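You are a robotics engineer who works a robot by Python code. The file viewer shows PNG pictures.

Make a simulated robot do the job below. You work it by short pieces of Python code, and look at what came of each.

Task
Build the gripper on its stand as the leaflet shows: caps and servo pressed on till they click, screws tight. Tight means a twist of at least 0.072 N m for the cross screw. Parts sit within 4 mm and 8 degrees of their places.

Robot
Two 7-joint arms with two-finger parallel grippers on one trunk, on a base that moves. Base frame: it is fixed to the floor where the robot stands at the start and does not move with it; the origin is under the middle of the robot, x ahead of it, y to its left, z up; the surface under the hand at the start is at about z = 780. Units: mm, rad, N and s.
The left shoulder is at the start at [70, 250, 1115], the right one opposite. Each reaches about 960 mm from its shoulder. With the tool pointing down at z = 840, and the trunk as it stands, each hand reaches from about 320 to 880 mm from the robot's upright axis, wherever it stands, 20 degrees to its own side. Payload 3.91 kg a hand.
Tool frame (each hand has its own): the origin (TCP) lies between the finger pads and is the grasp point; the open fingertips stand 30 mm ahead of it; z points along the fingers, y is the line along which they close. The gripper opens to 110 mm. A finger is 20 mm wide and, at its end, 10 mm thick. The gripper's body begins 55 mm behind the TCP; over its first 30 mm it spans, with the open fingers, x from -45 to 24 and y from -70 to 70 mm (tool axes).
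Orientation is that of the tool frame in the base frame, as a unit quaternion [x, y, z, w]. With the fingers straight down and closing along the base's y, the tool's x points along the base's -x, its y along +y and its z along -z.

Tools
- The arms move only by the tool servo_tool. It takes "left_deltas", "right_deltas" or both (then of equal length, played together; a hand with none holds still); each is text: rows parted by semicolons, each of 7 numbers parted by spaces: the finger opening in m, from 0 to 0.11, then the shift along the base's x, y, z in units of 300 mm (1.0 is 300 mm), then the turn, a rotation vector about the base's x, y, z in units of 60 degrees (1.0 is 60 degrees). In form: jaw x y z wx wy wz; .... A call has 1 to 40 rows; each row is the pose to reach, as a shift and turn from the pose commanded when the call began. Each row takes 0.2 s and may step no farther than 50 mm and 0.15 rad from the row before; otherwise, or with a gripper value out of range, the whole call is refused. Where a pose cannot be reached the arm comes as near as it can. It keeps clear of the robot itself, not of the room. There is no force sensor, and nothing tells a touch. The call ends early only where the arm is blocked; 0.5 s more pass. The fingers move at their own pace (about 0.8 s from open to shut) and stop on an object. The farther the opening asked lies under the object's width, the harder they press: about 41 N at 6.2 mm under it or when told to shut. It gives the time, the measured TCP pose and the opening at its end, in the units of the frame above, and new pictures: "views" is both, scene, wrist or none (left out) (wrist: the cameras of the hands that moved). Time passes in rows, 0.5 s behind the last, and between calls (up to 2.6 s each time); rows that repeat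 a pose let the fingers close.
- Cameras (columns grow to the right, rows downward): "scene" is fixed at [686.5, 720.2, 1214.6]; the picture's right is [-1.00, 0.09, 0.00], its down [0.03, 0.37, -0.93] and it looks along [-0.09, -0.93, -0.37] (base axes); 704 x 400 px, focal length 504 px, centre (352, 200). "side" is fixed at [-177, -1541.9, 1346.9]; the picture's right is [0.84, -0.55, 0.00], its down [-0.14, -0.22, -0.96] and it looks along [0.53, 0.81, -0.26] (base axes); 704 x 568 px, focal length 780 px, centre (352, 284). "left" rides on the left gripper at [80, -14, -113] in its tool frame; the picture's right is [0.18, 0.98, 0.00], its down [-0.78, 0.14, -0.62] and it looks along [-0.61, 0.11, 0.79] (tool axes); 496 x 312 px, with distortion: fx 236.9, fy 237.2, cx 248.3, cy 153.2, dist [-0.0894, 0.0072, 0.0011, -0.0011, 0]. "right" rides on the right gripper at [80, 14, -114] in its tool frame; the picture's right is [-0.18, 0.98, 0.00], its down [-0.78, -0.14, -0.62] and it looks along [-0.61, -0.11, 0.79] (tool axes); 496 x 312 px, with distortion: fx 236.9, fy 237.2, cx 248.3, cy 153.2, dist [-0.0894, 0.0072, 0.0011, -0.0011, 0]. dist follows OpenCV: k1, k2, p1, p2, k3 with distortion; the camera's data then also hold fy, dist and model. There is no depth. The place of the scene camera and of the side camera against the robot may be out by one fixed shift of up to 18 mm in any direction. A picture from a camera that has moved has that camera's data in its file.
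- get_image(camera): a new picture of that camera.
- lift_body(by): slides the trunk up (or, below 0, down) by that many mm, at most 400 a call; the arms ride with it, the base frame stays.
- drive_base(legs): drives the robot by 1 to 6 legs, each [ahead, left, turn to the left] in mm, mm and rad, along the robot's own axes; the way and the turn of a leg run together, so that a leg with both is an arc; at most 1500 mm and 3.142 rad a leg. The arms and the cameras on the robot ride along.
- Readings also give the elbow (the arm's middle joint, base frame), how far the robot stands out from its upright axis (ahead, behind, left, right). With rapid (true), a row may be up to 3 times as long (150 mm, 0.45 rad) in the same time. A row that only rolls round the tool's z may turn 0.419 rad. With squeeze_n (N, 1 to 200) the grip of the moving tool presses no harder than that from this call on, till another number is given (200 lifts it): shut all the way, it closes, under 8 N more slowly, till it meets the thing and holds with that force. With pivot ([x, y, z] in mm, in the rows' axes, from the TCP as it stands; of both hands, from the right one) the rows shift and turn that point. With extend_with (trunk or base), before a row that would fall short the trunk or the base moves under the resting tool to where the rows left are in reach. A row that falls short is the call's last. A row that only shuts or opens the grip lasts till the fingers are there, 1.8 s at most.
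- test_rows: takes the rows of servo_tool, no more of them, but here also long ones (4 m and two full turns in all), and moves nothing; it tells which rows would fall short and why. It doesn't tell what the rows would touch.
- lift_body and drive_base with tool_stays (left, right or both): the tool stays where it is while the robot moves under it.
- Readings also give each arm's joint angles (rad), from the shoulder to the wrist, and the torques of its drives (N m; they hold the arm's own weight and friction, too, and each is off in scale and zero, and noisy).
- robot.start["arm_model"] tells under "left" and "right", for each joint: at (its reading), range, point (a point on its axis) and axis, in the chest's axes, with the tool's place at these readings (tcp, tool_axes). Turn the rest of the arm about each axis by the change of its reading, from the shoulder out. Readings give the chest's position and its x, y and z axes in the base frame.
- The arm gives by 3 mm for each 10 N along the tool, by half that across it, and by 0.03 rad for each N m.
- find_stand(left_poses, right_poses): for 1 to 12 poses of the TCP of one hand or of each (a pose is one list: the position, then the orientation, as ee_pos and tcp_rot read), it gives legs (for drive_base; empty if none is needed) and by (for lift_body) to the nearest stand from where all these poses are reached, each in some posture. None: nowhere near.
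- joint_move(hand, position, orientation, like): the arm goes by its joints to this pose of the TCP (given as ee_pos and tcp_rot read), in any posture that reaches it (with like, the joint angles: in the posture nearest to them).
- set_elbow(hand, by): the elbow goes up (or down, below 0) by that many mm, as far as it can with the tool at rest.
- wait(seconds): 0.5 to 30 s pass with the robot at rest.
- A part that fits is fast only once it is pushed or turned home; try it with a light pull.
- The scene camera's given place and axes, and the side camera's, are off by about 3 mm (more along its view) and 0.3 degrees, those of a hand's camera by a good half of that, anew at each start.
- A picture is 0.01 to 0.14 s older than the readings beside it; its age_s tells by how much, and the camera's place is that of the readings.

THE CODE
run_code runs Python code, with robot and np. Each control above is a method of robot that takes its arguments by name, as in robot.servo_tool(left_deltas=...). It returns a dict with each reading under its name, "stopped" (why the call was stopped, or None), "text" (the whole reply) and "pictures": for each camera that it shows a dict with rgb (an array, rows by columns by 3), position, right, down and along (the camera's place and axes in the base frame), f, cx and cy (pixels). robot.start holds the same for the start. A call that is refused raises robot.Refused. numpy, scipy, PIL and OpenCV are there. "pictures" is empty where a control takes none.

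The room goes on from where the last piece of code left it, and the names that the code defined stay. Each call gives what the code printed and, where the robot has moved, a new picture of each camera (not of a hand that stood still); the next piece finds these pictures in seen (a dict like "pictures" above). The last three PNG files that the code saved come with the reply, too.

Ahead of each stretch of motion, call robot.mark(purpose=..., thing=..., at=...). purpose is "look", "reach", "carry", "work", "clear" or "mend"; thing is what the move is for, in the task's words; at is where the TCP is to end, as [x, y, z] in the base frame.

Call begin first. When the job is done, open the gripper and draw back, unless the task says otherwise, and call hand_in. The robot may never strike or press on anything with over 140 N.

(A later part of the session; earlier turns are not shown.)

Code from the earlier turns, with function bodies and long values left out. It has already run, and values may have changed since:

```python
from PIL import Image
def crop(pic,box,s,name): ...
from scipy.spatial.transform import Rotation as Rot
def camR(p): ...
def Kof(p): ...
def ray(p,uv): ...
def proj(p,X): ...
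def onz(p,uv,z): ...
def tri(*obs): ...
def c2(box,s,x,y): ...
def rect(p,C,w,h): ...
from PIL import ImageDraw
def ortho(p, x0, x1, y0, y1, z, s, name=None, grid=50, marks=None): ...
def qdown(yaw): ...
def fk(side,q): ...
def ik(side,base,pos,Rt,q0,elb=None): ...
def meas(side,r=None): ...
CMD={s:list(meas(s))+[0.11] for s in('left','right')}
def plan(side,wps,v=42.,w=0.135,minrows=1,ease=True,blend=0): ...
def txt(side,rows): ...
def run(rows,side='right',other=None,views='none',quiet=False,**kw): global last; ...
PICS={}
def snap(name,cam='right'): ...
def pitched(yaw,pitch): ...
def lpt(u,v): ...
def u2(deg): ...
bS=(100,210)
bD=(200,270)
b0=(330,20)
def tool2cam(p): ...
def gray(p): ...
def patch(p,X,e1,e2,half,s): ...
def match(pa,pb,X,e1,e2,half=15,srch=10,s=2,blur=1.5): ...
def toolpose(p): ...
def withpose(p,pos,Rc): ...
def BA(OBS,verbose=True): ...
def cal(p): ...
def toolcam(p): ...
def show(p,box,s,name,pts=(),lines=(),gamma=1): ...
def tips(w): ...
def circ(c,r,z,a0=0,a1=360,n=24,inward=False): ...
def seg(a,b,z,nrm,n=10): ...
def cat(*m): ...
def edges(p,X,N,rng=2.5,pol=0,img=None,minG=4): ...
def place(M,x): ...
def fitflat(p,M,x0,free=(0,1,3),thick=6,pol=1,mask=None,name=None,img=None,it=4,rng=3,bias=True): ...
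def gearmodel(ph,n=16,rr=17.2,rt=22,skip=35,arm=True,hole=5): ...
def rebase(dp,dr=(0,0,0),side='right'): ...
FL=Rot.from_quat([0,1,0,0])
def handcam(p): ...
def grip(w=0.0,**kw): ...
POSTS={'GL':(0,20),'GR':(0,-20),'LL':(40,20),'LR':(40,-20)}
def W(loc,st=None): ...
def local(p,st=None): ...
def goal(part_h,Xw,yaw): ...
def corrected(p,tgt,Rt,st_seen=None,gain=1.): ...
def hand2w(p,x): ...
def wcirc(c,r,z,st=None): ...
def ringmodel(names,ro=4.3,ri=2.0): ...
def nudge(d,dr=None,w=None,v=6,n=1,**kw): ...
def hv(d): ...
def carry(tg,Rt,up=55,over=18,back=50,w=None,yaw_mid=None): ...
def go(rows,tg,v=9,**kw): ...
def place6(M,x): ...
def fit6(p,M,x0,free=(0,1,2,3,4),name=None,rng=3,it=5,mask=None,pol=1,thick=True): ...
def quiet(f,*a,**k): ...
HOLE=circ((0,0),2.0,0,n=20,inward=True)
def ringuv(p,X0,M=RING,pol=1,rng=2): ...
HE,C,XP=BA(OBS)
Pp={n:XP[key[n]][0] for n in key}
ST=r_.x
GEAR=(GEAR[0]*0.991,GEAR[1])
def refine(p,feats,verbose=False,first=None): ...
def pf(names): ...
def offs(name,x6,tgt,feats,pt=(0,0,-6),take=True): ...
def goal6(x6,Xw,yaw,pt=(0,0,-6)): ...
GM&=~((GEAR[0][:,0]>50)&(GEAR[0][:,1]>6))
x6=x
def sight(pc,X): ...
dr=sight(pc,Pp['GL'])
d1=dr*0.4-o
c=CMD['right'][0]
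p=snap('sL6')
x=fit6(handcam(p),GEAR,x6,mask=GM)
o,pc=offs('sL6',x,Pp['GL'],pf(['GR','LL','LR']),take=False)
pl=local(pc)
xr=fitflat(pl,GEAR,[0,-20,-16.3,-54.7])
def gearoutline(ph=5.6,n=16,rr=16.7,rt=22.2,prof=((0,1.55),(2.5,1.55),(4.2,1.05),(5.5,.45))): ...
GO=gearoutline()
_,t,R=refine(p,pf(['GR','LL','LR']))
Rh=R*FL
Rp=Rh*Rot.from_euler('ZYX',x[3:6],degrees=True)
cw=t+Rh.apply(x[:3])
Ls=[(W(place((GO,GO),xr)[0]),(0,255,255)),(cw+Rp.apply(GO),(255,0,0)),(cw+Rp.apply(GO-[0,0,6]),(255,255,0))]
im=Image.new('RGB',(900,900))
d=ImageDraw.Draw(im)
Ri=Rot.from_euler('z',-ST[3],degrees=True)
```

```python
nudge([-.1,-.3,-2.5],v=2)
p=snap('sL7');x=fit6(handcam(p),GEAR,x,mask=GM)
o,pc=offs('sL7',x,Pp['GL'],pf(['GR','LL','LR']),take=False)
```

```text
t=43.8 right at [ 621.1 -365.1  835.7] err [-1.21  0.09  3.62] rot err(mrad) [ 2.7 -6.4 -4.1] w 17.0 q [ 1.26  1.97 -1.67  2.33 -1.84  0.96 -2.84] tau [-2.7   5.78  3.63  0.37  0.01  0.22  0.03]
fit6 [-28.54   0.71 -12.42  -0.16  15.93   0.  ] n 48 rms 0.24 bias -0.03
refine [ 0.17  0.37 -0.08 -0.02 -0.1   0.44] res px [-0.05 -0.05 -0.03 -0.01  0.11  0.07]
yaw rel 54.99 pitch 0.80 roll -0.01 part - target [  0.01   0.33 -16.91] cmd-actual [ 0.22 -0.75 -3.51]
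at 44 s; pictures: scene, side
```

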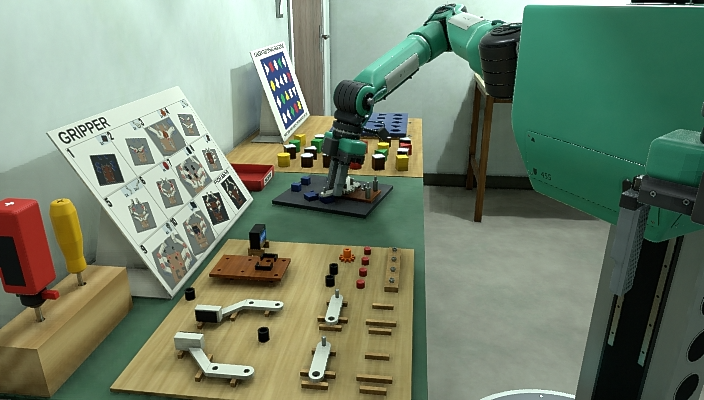

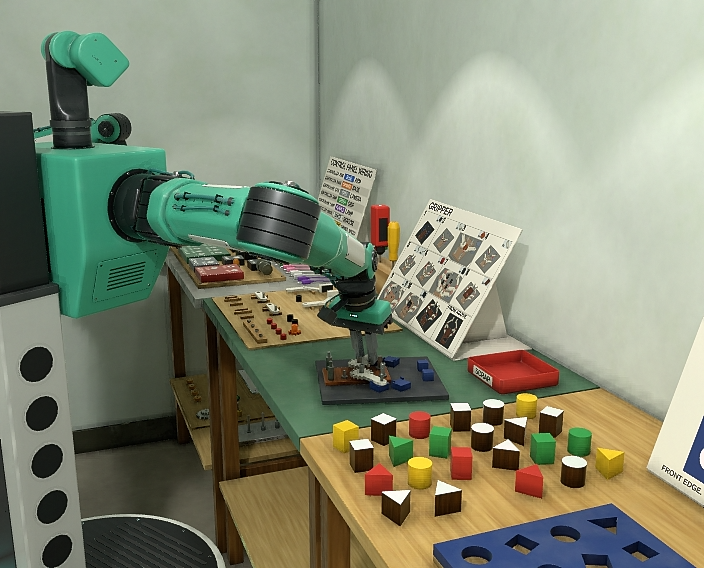

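```python
nudge([0,.3,3.3],v=4)
robot.mark(purpose='clear',thing='second gear arm',at=(CMD['right'][0]+[0,0,45]).tolist())
grip(0.023)
p=snap('sL8');pc,t,R=refine(p,pf(['GR','LL','LR']))
x=fit6(local(pc),GEAR,[0,20,-16.3,55,0,0],mask=GM,name='a.png')
```

```text
t=44.3 right at [ 621.2 -365.1  835.8] err [-1.11 -0.21  0.42] rot err(mrad) [ 3.1 -0.1 -3.7] w 17.0 q [ 1.26  1.96 -1.66  2.34 -1.83  0.97 -2.84] tau [-0.46  5.57  7.26  1.17 -0.04 -0.19 -0.1 ]
t=44.9 right at [ 621.  -364.9  836. ] err [-1.31 -0.01  0.62] rot err(mrad) [ 4.6  2.3 -3.4] w 22.8 q [ 1.26  1.96 -1.66  2.34 -1.83  0.97 -2.84] tau [ 0.28  6.11  7.01  1.19 -0.09 -0.25 -0.04]
fit6 [ -0.75  20.   -15.16  54.91   0.43   0.  ] n 48 rms 0.24 bias -0.03
at 45 s; pictures: scene, right, side, a.png
```

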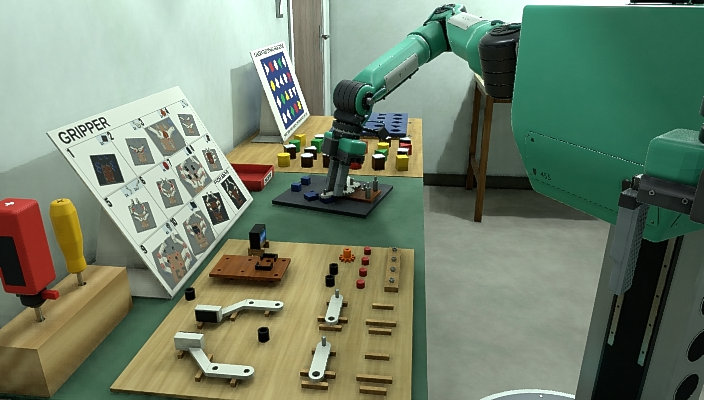

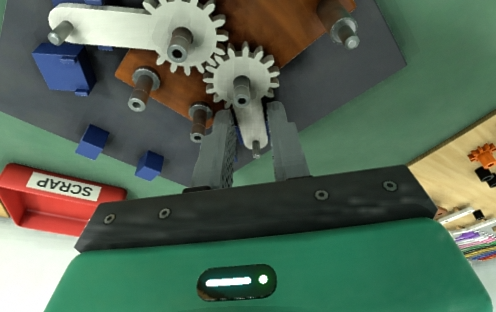

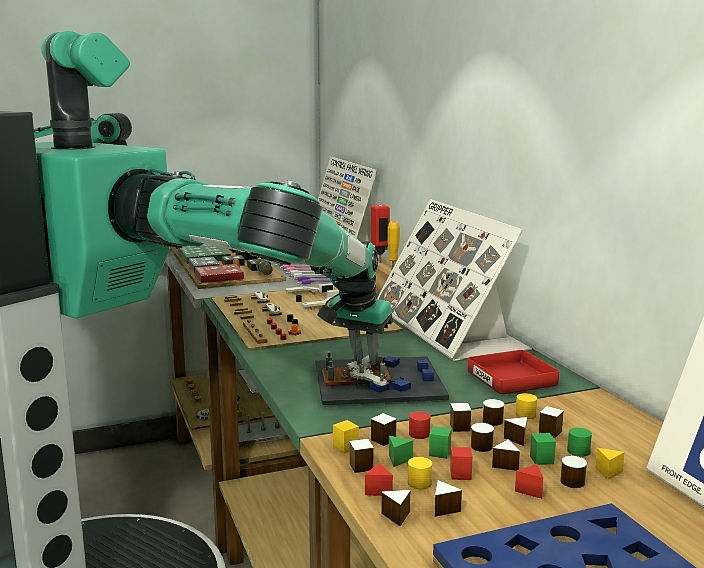

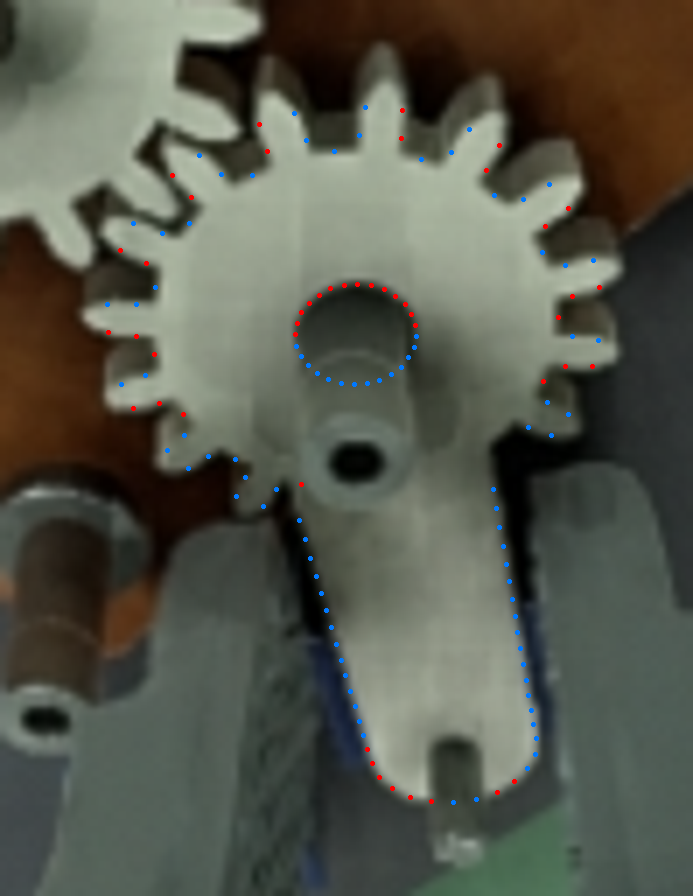

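```python
CS,CD,C0=C['S'],C['D'],C['r0']
def t3(a,b=None,c=None):
    o=[(CS,c2(bS,4,*a))]
    if b:o.append((CD,c2(bD,7,*b)))
    if c:o.append((C0,c2(b0,6,*c)))
    return tri(*o)
SP={'pinion':t3((988,158),(663,383),(402,481)),
'cap1':t3((1043,287),(488,343),(669,385)),'cap2':t3((1053,238),(517,378),(565,376)),'cap3':t3((1061,194),(550,414),(456,367)),'cap4':t3((1070,154),(583,451),(342,358)),
'sp1':t3((920,267),(630,316),(613,531)),'sp2':t3((935,220),(662,348),(510,525)),'sp3':t3((654,476),(692,179),(865,711)),'sp4':t3((359,317),(1141,202)),
'sc1':t3((1167,277),(343,355),(741,241)),'sc2':t3((1171,234),(370,386),(639,229)),'sc3':t3((1175,194),(398,420),(534,217)),'sc4':t3((1178,157),(426,455),(425,206))}
for k,v in SP.items():print(k,*v)
c=CMD['right'][0];ax=-CMD['right'][1].apply([0,0,1])
h=SP['pinion'][0].copy();h[2]=868
robot.mark(purpose='reach',thing='pinion',at=[h[0],h[1],826])
rows=plan('right',[(c+ax*22,None,.024),(c+ax*45+[0,20,5],None,.026),(h+[0,-50,12],qdown(-24),.032),(h,qdown(-27),.032)],blend=.7)
run(rows)
p=snap('ph');pc=cal(p)
crop(p,(150,10,350,170),7,'a.png')
ortho(pc,560,680,-125,-5,793,9,'b.png',grid=10)
```

```text
pinion [620.44 -83.6  807.7 ] [0.18, 0.24, 0.21]
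cap1 [605.63  10.26 797.21] [0.51, 0.75, 0.78]
cap2 [597.06 -27.95 797.53] [0.43, 0.55, 0.59]
cap3 [589.03 -66.06 797.54] [0.45, 0.47, 0.56]
cap4 [ 580.56 -104.18  797.52] [0.41, 0.51, 0.54]
sp1 [654.41  -0.03 802.28] [0.41, 0.28, 0.35]
sp2 [645.99 -38.37 802.57] [0.46, 0.5, 0.48]
sp3 [751.84 131.93 802.61] [0.55, 0.39, 0.58]
sp4 [873.37  19.52 803.24] [0.06, 0.04]
sc1 [556.29  16.44 801.85] [0.11, 0.17, 0.14]
sc2 [548.85 -18.6  801.77] [0.11, 0.19, 0.22]
sc3 [541.31 -53.56 801.56] [0.08, 0.1, 0.11]
sc4 [533.87 -88.3  801.36] [0.06, 0.07, 0.06]
t=48.3 right at [620.1 -83.4 867.4] err [-0.34  0.2  -0.6 ] rot err(mrad) [ 1.5 -2.4 -1.3] w 31.8 q [ 1.32  1.05 -1.46  2.33 -1.73  1.58 -1.04] tau [15.35  3.4   7.26  1.41 -0.06 -0.07 -0.04]
at 48 s; pictures: scene, right, side, a.png, b.png
```

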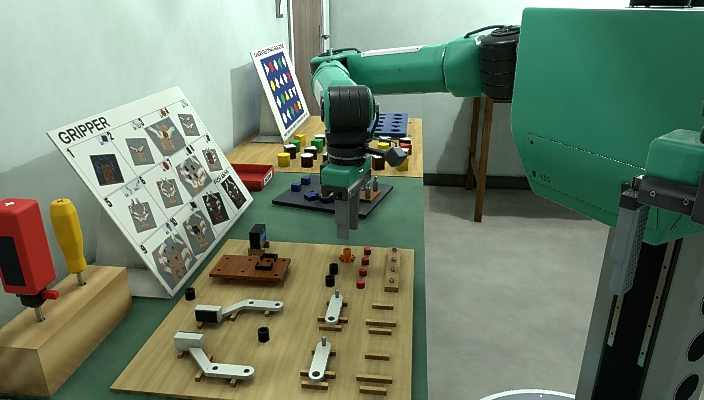

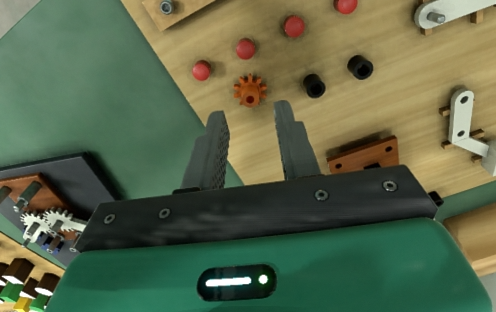

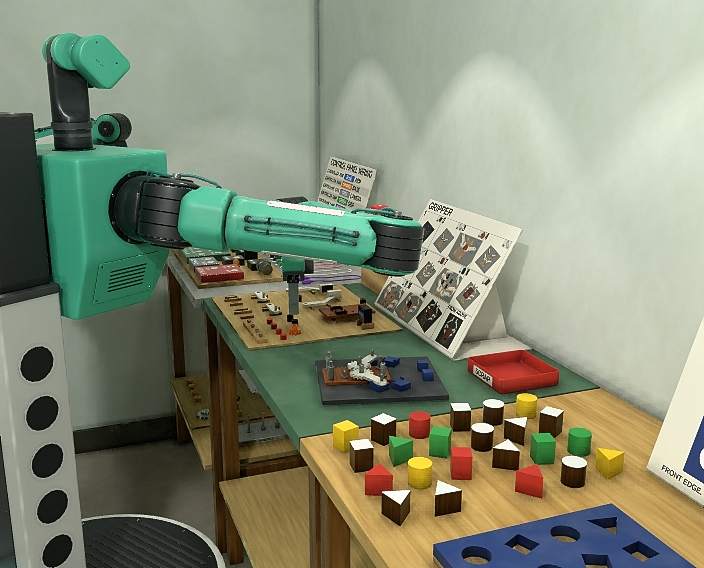

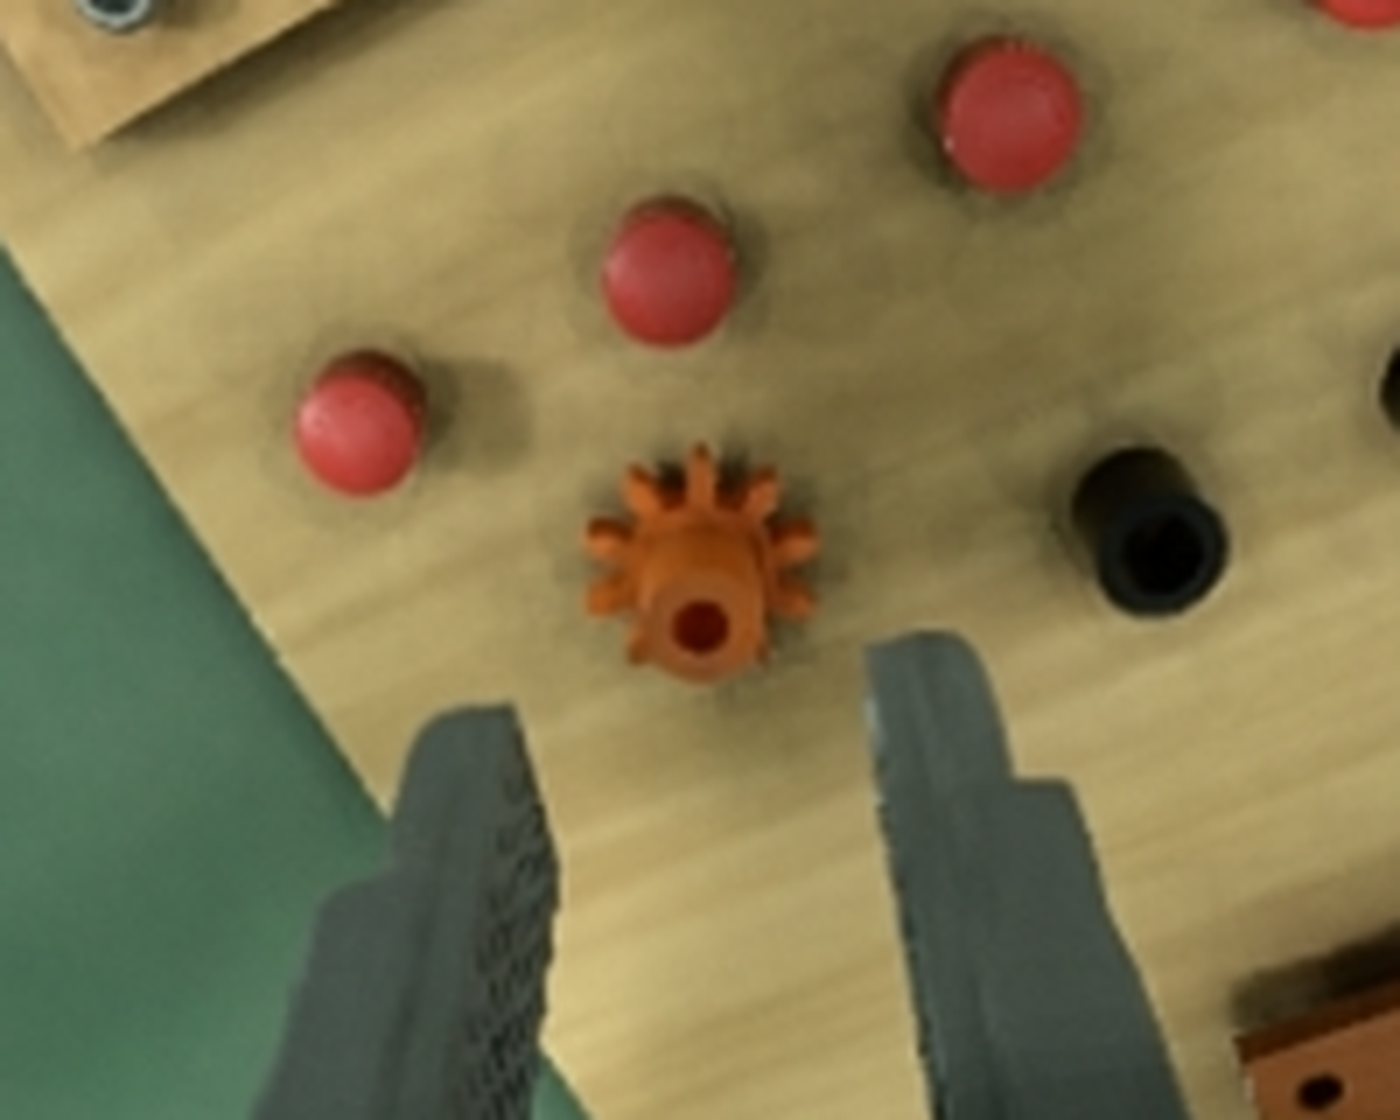

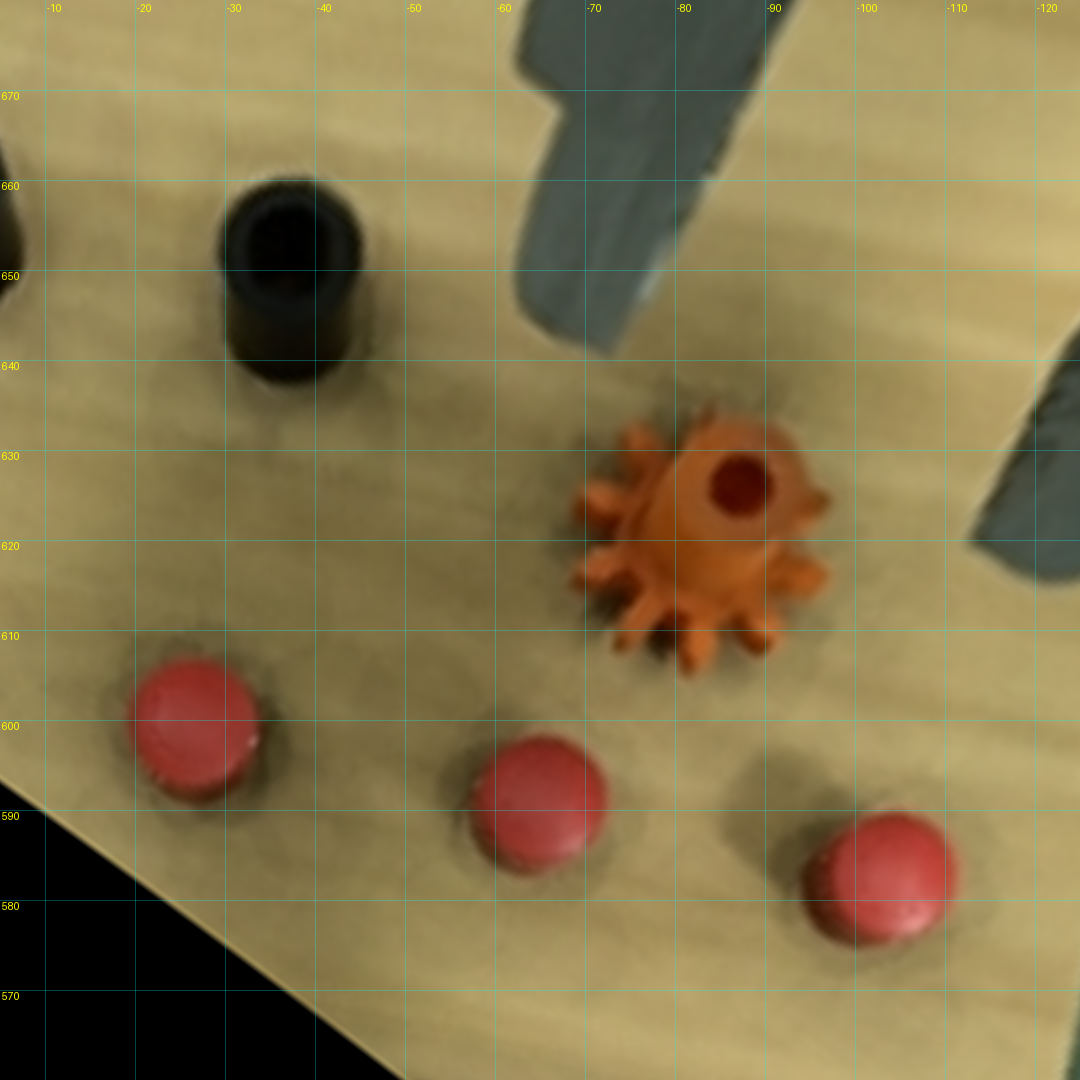

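```python
def chan(p,w): 
    q=dict(p);q['g']=(p['rgb'].astype(np.float32)@np.array(w,np.float32));return q
def pinmodel():
    m=[]
    for k in range(10):
        R=Rot.from_euler('z',36*k,degrees=True)
        for s in(1,-1):
            for r_,hw in((10.8,1.5),(12,1.5),(13.2,1.2)):
                m.append((R.apply([[r_,s*hw,0]]),R.apply([[0,s,0.]])))
    return cat(*m)
PIN=pinmodel()
po=chan(pc,[1,-1.1,0])
xt=fitflat(chan(pc,[0,1,0]),circ((0,0),3.15,0,n=24,inward=True),[620,-83,807.8,0],free=(0,1),thick=0)
mask=(Rot.from_euler('z',0,degrees=True).apply(PIN[0])@u2(-27))<7
xp=fitflat(chan(pc,[1,0,-.6]),PIN,[619.8,-82.8,792.7,0],mask=mask,name='a.png',rng=2)
for z in(806,808,810):print(z,onz(pc,proj(pc,xt[:3]),z))
ortho(pc,600,640,-103,-63,792.7,20,'b.png',grid=5,marks=[xp[:3]+14.8*u2(xp[3]+36*k) for k in range(10)])
```

```text
fit [620.36 -83.3  807.8    0.  ] n 24 rms 0.09 bias -0.04
fit [620.55 -83.36 792.7   -2.06] n 23 rms 0.38 bias 0.32
806 [621.04 -83.8  806.  ]
808 [620.28 -83.24 808.  ]
810 [619.53 -82.69 810.  ]
at 48 s; pictures: a.png, b.png
```

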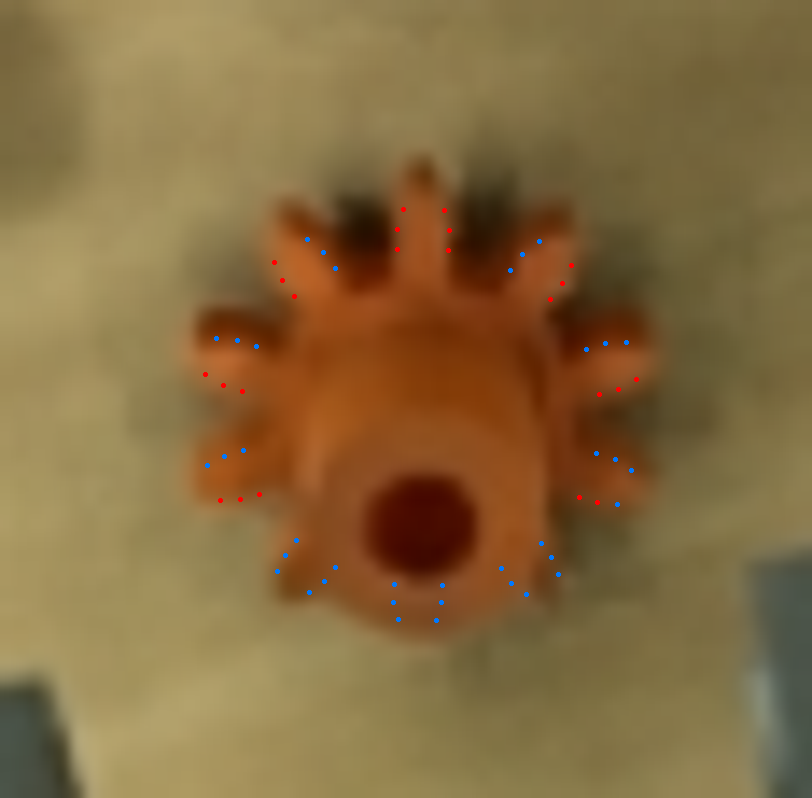

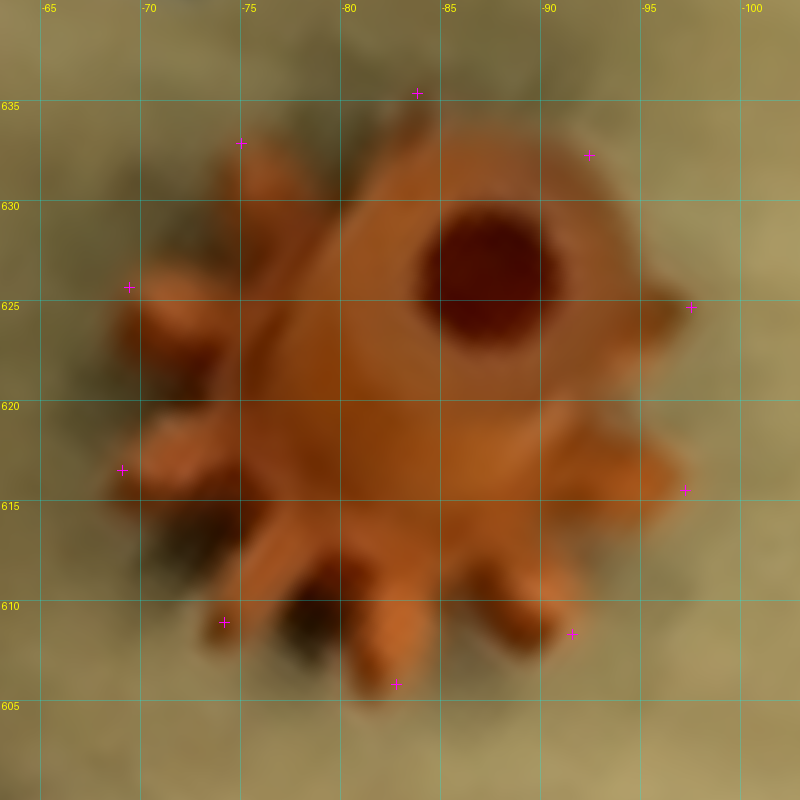

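```python
g=np.array([620.45,-83.3,825.0])-0.4*u2(63)
cp,cR=corrected(PICS['ph'],g,qdown(-27),gain=.5)
run(plan('right',[(cp+[0,0,18],cR,0.027),(cp,None,0.026)],v=16))
p=snap('pd');t,R=toolpose(p)
H3=circ((0,0),3.15,0,n=24,inward=True)
x=fitflat(chan(handcam(p),[0,1,0]),H3,[0,0,807.5-t[2],0],free=(0,1),thick=0)
if np.hypot(x[0],x[1]-.4)<2:
    grip(0.0,squeeze_n=30)
    p=snap('pc');t2,R=toolpose(p);zt=807.5-(t[2]+t2[2]+CMD['right'][0][2])/3
    xt=fitflat(chan(handcam(p),[0,1,0]),H3,[x[0],.4,zt,0],free=(0,1),thick=0)
    xp=fitflat(chan(handcam(p),[1,0,-.6]),PIN,[x[0],.4,zt-14.8,25],mask=(Rot.from_euler('z',25,degrees=True).apply(PIN[0])[:,0]<-5),name='a.png',rng=2)
    crop(p,(210,80,300,170),11,'b.png')
```

```text
t=50.0 right at [621.4 -82.9 826.5] err [0.15 1.07 0.99] rot err(mrad) [ 2.2 -7.  -4.2] w 25.8 q [ 1.26  1.04 -1.52  2.3  -1.85  1.51 -1.05] tau [15.29  4.33  7.43  2.2  -0.01 -0.09 -0.02]
fit [ -0.52   0.11 -18.44   0.  ] n 24 rms 0.11 bias -0.18
t=50.8 right at [620.8 -83.6 825.3] err [-0.45  0.37 -0.21] rot err(mrad) [ 0.7 -4.6 -4.2] w 12.1 q [ 1.26  1.04 -1.52  2.3  -1.84  1.51 -1.05] tau [14.62  3.25  6.83  1.91 -0.04 -0.1  -0.04]
fit [ -0.58   0.51 -18.13   0.  ] n 22 rms 0.30 bias -0.14
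fit [ -1.01   1.44 -32.93  23.97] n 13 rms 0.53 bias 0.60
at 51 s; pictures: scene, right, side, a.png, b.png
```

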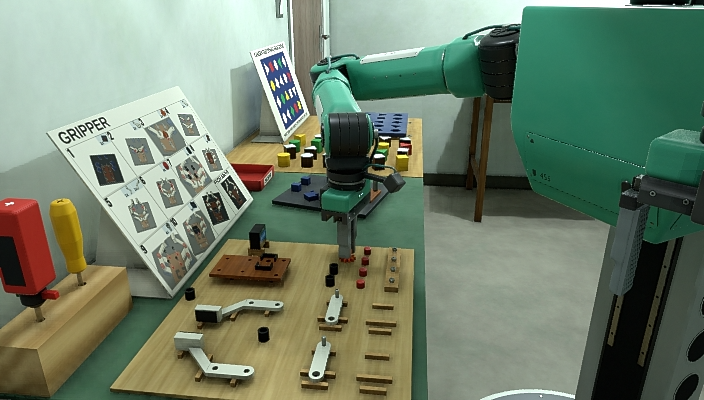

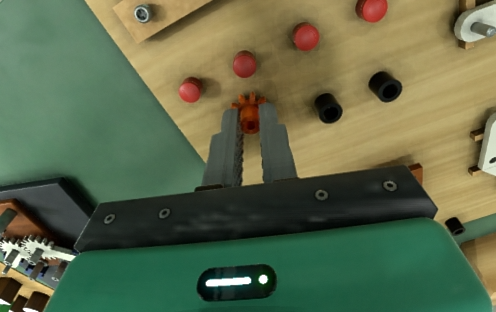

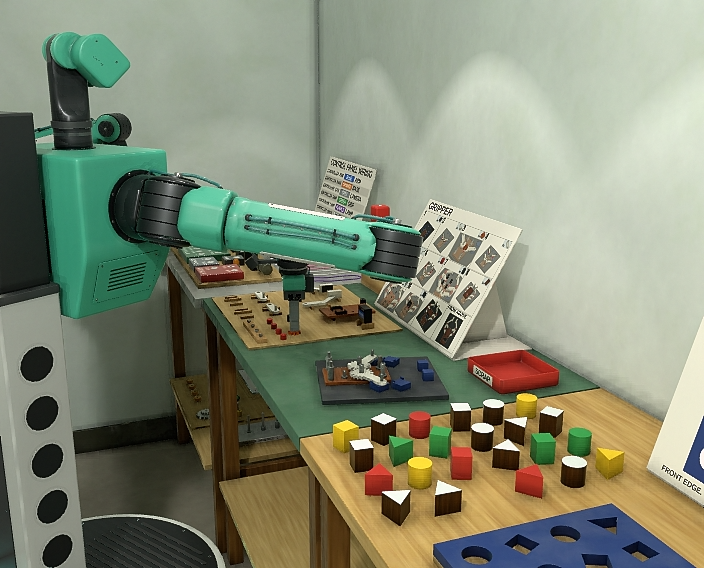

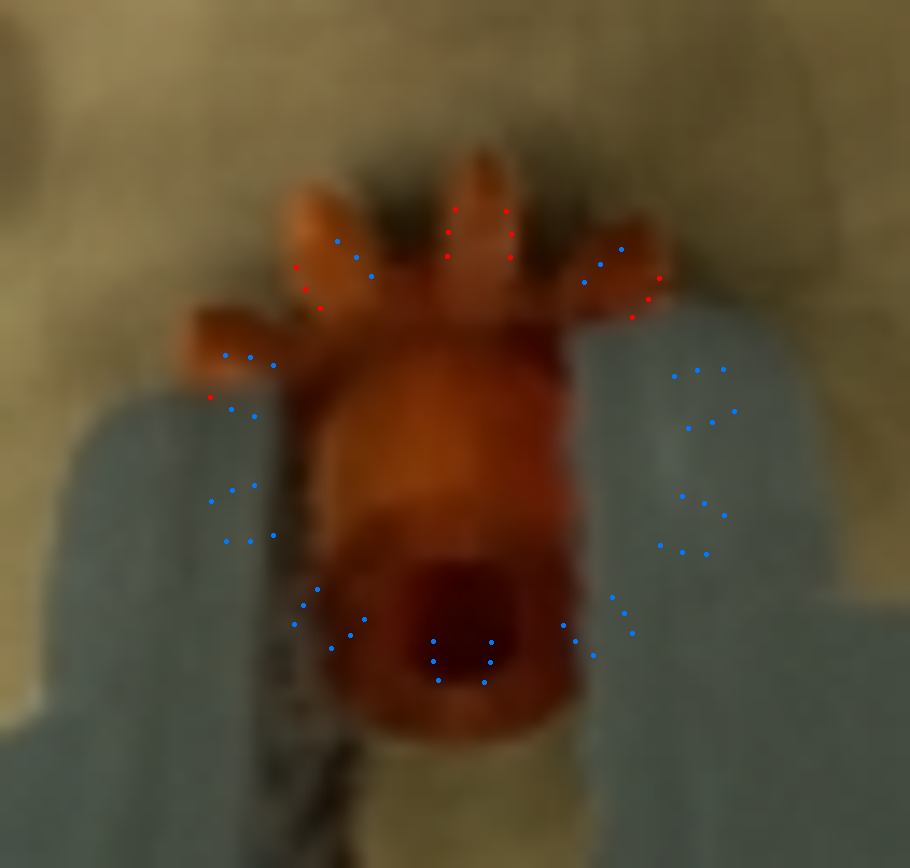

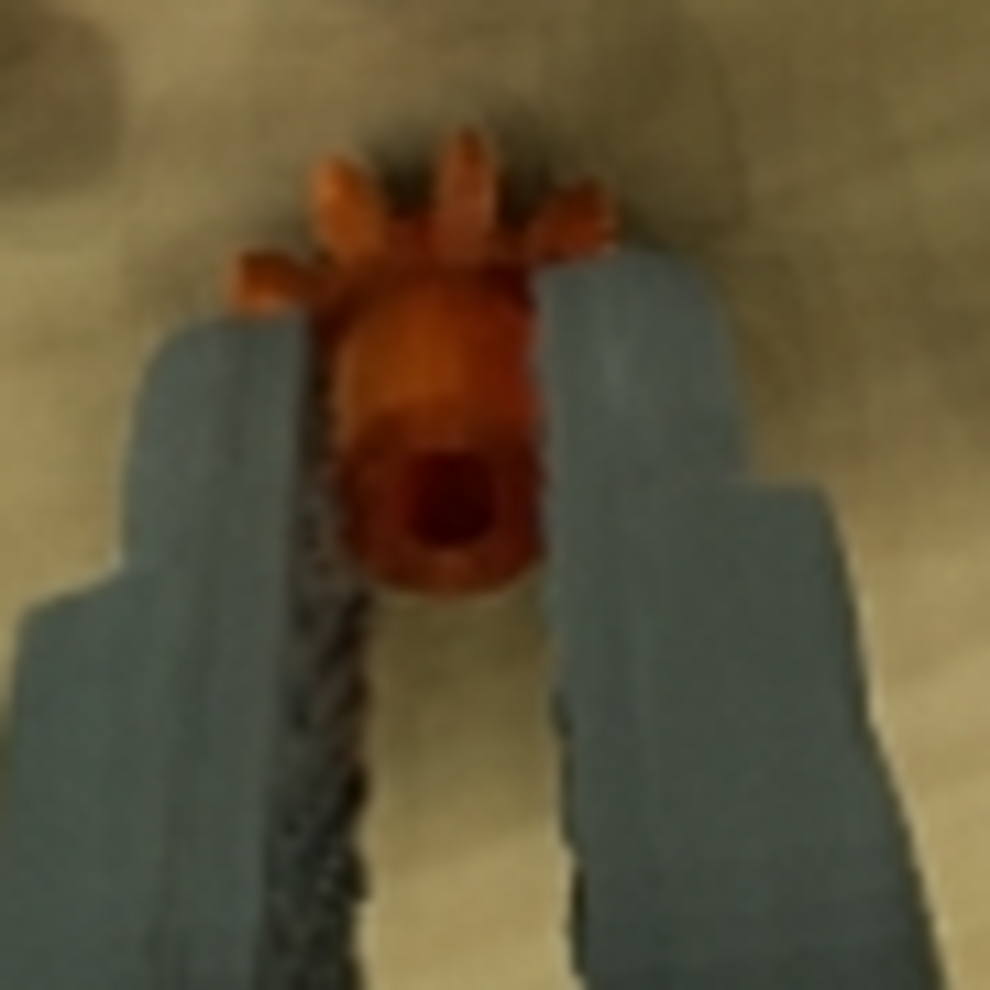

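```python
for k in('sR2','sR4','sR5','sR6','sR7'):
    pl=local(C[k])
    a=quiet(fitflat,pl,circ((0,0),6.0,0,n=36),[-32.5,-20,-22.3,0],free=(0,1),thick=0,rng=1.5)
    b=quiet(fitflat,pl,circ((0,0),5.5,0,n=36),[-58,-25,0,0],free=(0,1),thick=0,rng=1.5)
    print(k,a[:2],b[:2])
pl=local(C['sR6'])
show(pl,(110,25,220,75),12,'b.png',lines=[circ((-32.5,-20),2.5,-10.6,0,360.01,30)[0],circ((-32.5,-20),6,-22.3,0,360.01,30)[0],circ((-58,-25),5.5,0,0,360.01,30)[0],circ((-58,-25),2.5,11.4,0,360.01,30)[0]],gamma=.7)
xpin=np.array([-.58,.5,-18.1,24.9,0,0]);PB=(0,0,-20.8)
PINT=W([-32.5,-20,-10.6])
tg,Rt=goal6(xpin,PINT+[0,0,4],-2.1,pt=PB)
robot.mark(purpose='carry',thing='pinion',at=(tg-[0,0,16]).tolist())
go(carry(tg+[.6,0,0],Rt,up=60,over=26,back=30),tg+[.6,0,0])
p=snap('p1');pc=cal(p)
show(pc,(150,20,370,170),6,'a.png',lines=[wcirc(POSTS[n],4.4,0) for n in POSTS]+[wcirc((-58,s*25),5.5,0) for s in(1,-1)],gamma=.8)
```

```text
sR2 [-32.17 -19.92] [-57.81 -24.8 ]
sR4 [-32.21 -19.93] [-57.83 -24.81]
sR5 [-32.29 -19.99] [-57.75 -24.85]
sR6 [-32.46 -20.21] [-57.87 -24.95]
sR7 [-32.2  -19.87] [-57.83 -24.82]
t=54.0 right at [ 552.4 -397.7  859. ] err [-1.7  -0.63 -0.35] rot err(mrad) [-0.9 -3.9 -3.2] w 12.1 q [ 1.31  2.08 -1.63  2.4  -1.7   1.28 -1.98] tau [-2.91  4.69  6.94  0.49 -0.01 -0.05 -0.01]
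at 54 s; pictures: scene, right, side, b.png, a.png
```

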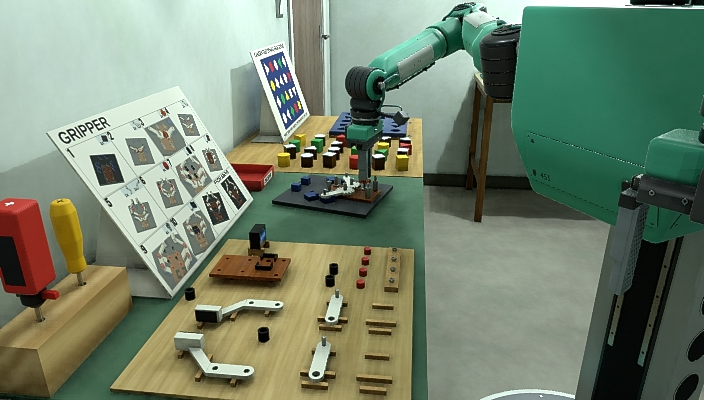

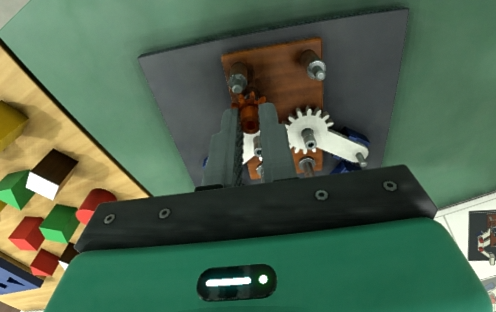

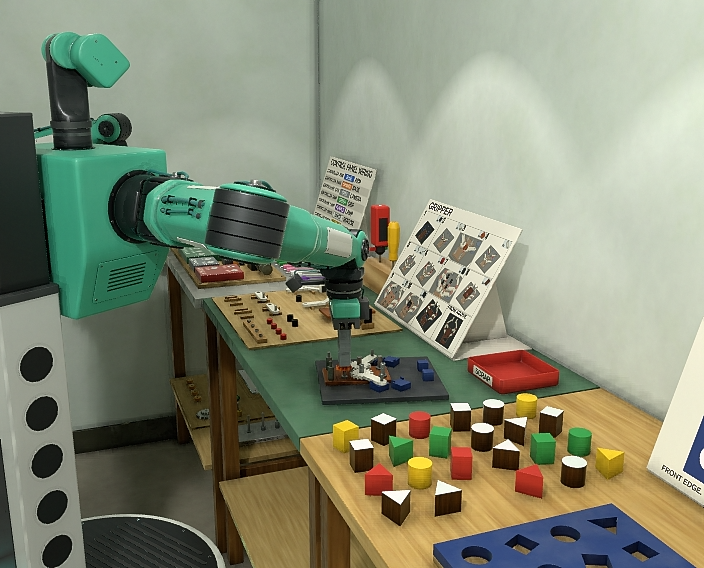

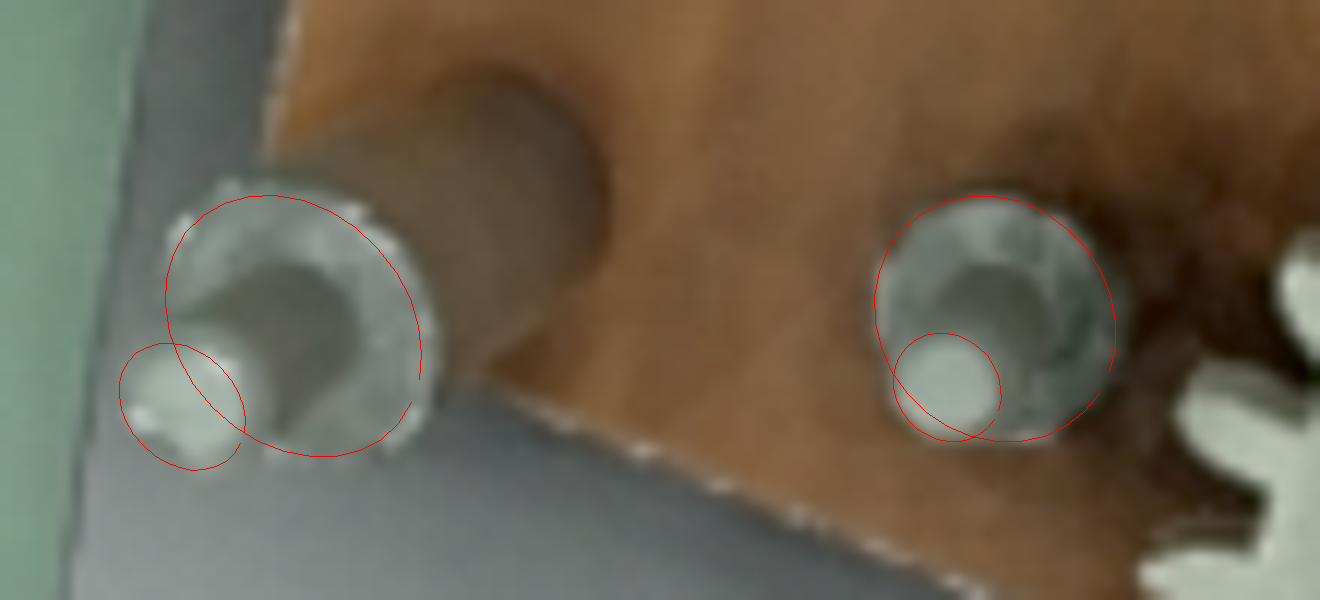

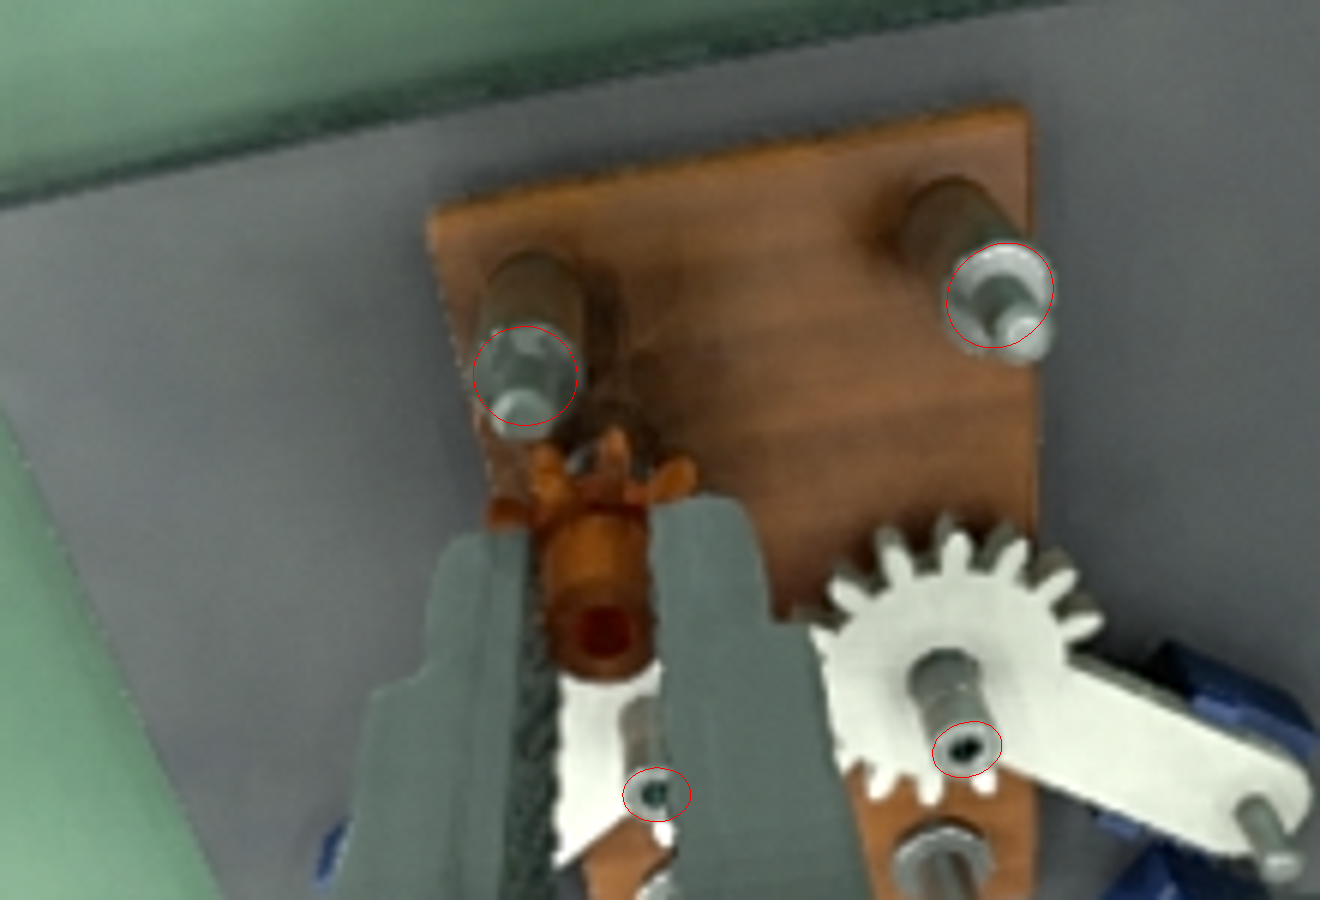

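```python
SH=circ((0,0),5.95,0,n=36)
for k in('sL3','sL4','sL5','sL6','sL7'):
    pc_,_,_=refine(PICS[k],pf(['GR','LL','LR']))
    print(quiet(fitflat,local(pc_),SH,[-58,25,0,0],free=(0,1),thick=0,rng=1.5)[:2],end=' ')
print()
for k in('sR2','sR4','sR5','sR6','sR7'):print(quiet(fitflat,local(C[k]),SH,[-58,-25,0,0],free=(0,1),thick=0,rng=1.5)[:2],end=' ')
print()
SRw=W([-57.85,-24.85,0]);SLw=W([-57.9,24.9,0]);PINT=W([-32.3,-20,-10.6])
HOLEh=circ((0,0),2.0,0,150,390,n=14,inward=True)
fp=[(SRw,SH,1),(SLw,SH,1),(Pp['GL'],HOLE,1),(Pp['GR'],HOLE,1)]
o,pc=offs('p1',xpin,PINT,fp,pt=PB,take=False)
x=fitflat(chan(handcam(PICS['p1']),[1,0,0]),H3,[*xpin[:3],0],free=(0,1),thick=0)
x=fitflat(chan(handcam(PICS['p1']),[0,1,0]),H3,[*xpin[:3],0],free=(0,1),thick=0)
x=fitflat(local(pc),GEAR,[0,20,-16.3,55])
show(pc,(210,30,330,160),9,'a.png',lines=[wcirc(POSTS[n],2,0) for n in POSTS]+[wcirc((-57.85,s*24.85),6,0) for s in(1,-1)]+[wcirc((-32.3,-20),6,-22.3)],gamma=.8)
```

```text
[-58.15  25.27] [-58.22  25.04] [-58.16  24.9 ] [-57.74  25.07] [-57.89  24.9 ] 
[-57.79 -24.8 ] [-57.91 -24.83] [-57.73 -24.84] [-57.85 -24.94] [-57.83 -24.85] 
refine [-0.14  0.15  0.3  -0.52  0.05  1.48] res px [-0.03  0.2  -0.   -0.63 -0.22  0.04  0.31  0.1 ]
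yaw rel 24.85 pitch -0.17 roll -0.04 part - target [-1.55 -0.45  3.37] cmd-actual [2.09 0.51 0.62]
fit [ -0.6    0.54 -18.1    0.  ] n 19 rms 0.51 bias -0.17
fit [ -0.61   0.65 -18.1    0.  ] n 24 rms 0.36 bias -0.09
fit [ -0.14  20.34 -16.3   55.19] n 68 rms 0.22 bias 0.09
at 54 s; pictures: a.png
```

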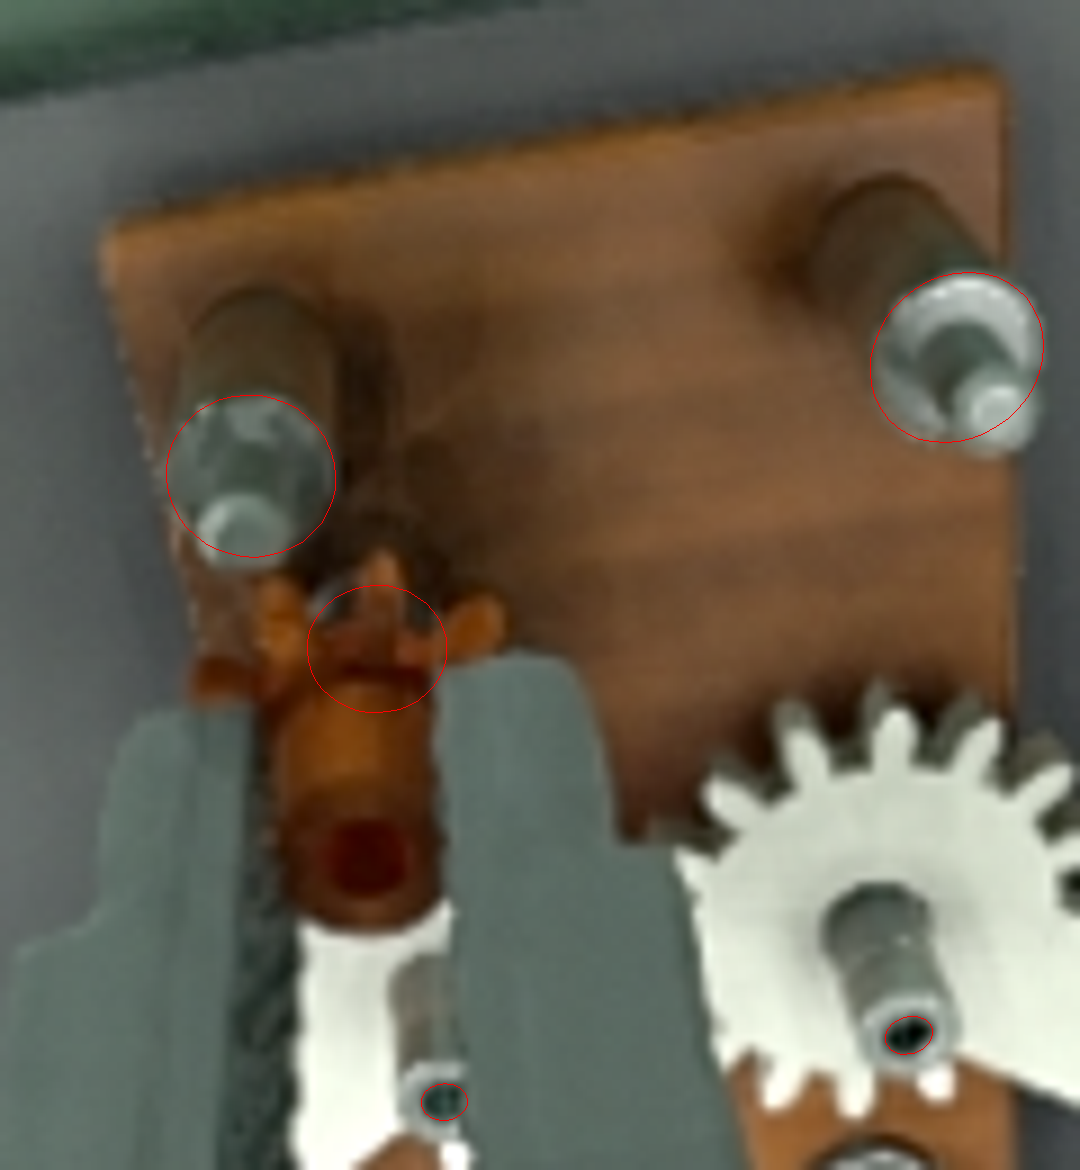

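```python
def enter(tag,x6,tgt,feats,pt,o,pc,gap=1.4,depth=2.5,past=0.25,tol=.45):
    dr=sight(pc,tgt);want=-dr*gap
    for i in range(3):
        e=want-o
        if np.hypot(*e[:2])<tol and (abs(e[2])<1.0 or i>0):break
        nudge(e,v=3,quiet=True)
        o,pc=offs(tag+'_a%d'%i,x6,tgt,feats,pt=pt)
        gap=float(np.clip(o[2],.8,gap));want=-dr*gap
    c=CMD['right'][0];R=CMD['right'][1];d1=dr*past-o
    run([(c+d1*.5,R,0),(c+d1,R,0),(c+d1+[0,0,-(depth-past)/2],R,0),(c+d1+[0,0,past-depth],R,0)])
    return offs(tag+'_in',x6,tgt,feats,pt=pt)
SLw=W([-57.95,25,0]);fp[1]=(SLw,SH,1)
o,pc=enter('p',xpin,PINT,fp,PB,o,pc)
show(pc,(210,30,330,160),7,'a.png',gamma=.8)
```

```text
refine [-0.1   1.12 -0.37 -0.13  0.56  0.64] res px [-0.03  0.45  0.17 -0.35 -0.46 -0.02  0.16 -0.04]
yaw rel 24.77 pitch -0.16 roll -0.07 part - target [ 0.23 -0.18  1.05] cmd-actual [1.25 1.1  0.97]
refine [ 0.2   0.92  0.05 -0.35 -0.02  0.22] res px [ 0.07  0.07  0.05 -0.25 -0.4   0.01  0.16  0.14]
yaw rel 24.73 pitch -0.24 roll 0.02 part - target [-1.09  1.11  1.79] cmd-actual [1.95 0.37 0.24]
refine [ 0.72 -0.37 -0.03 -0.6   0.18  1.07] res px [ 0.03  0.3   0.01 -0.42 -0.51 -0.    0.33  0.08]
yaw rel 24.80 pitch -0.24 roll 0.03 part - target [ 0.04 -0.27  0.89] cmd-actual [1.45 0.97 0.41]
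t=56.6 right at [ 554.7 -397.1  853.1] err [-0.37 -0.82 -0.16] rot err(mrad) [ 1.  -4.4 -3.2] w 12.1 q [ 1.3   2.07 -1.64  2.4  -1.71  1.27 -1.97] tau [-2.43  4.99  6.85  0.43 -0.03 -0.05 -0.05]
refine [-1.21 -0.02  0.67 -0.29 -0.28 -1.58] res px [ 0.2  -0.02  0.11 -0.31 -0.61  0.19 -0.09  0.13]
yaw rel 24.69 pitch -0.24 roll 0.05 part - target [-0.18  0.3  -1.73] cmd-actual [ 1.74  0.6  -0.36]
at 57 s; pictures: scene, right, side, a.png
```

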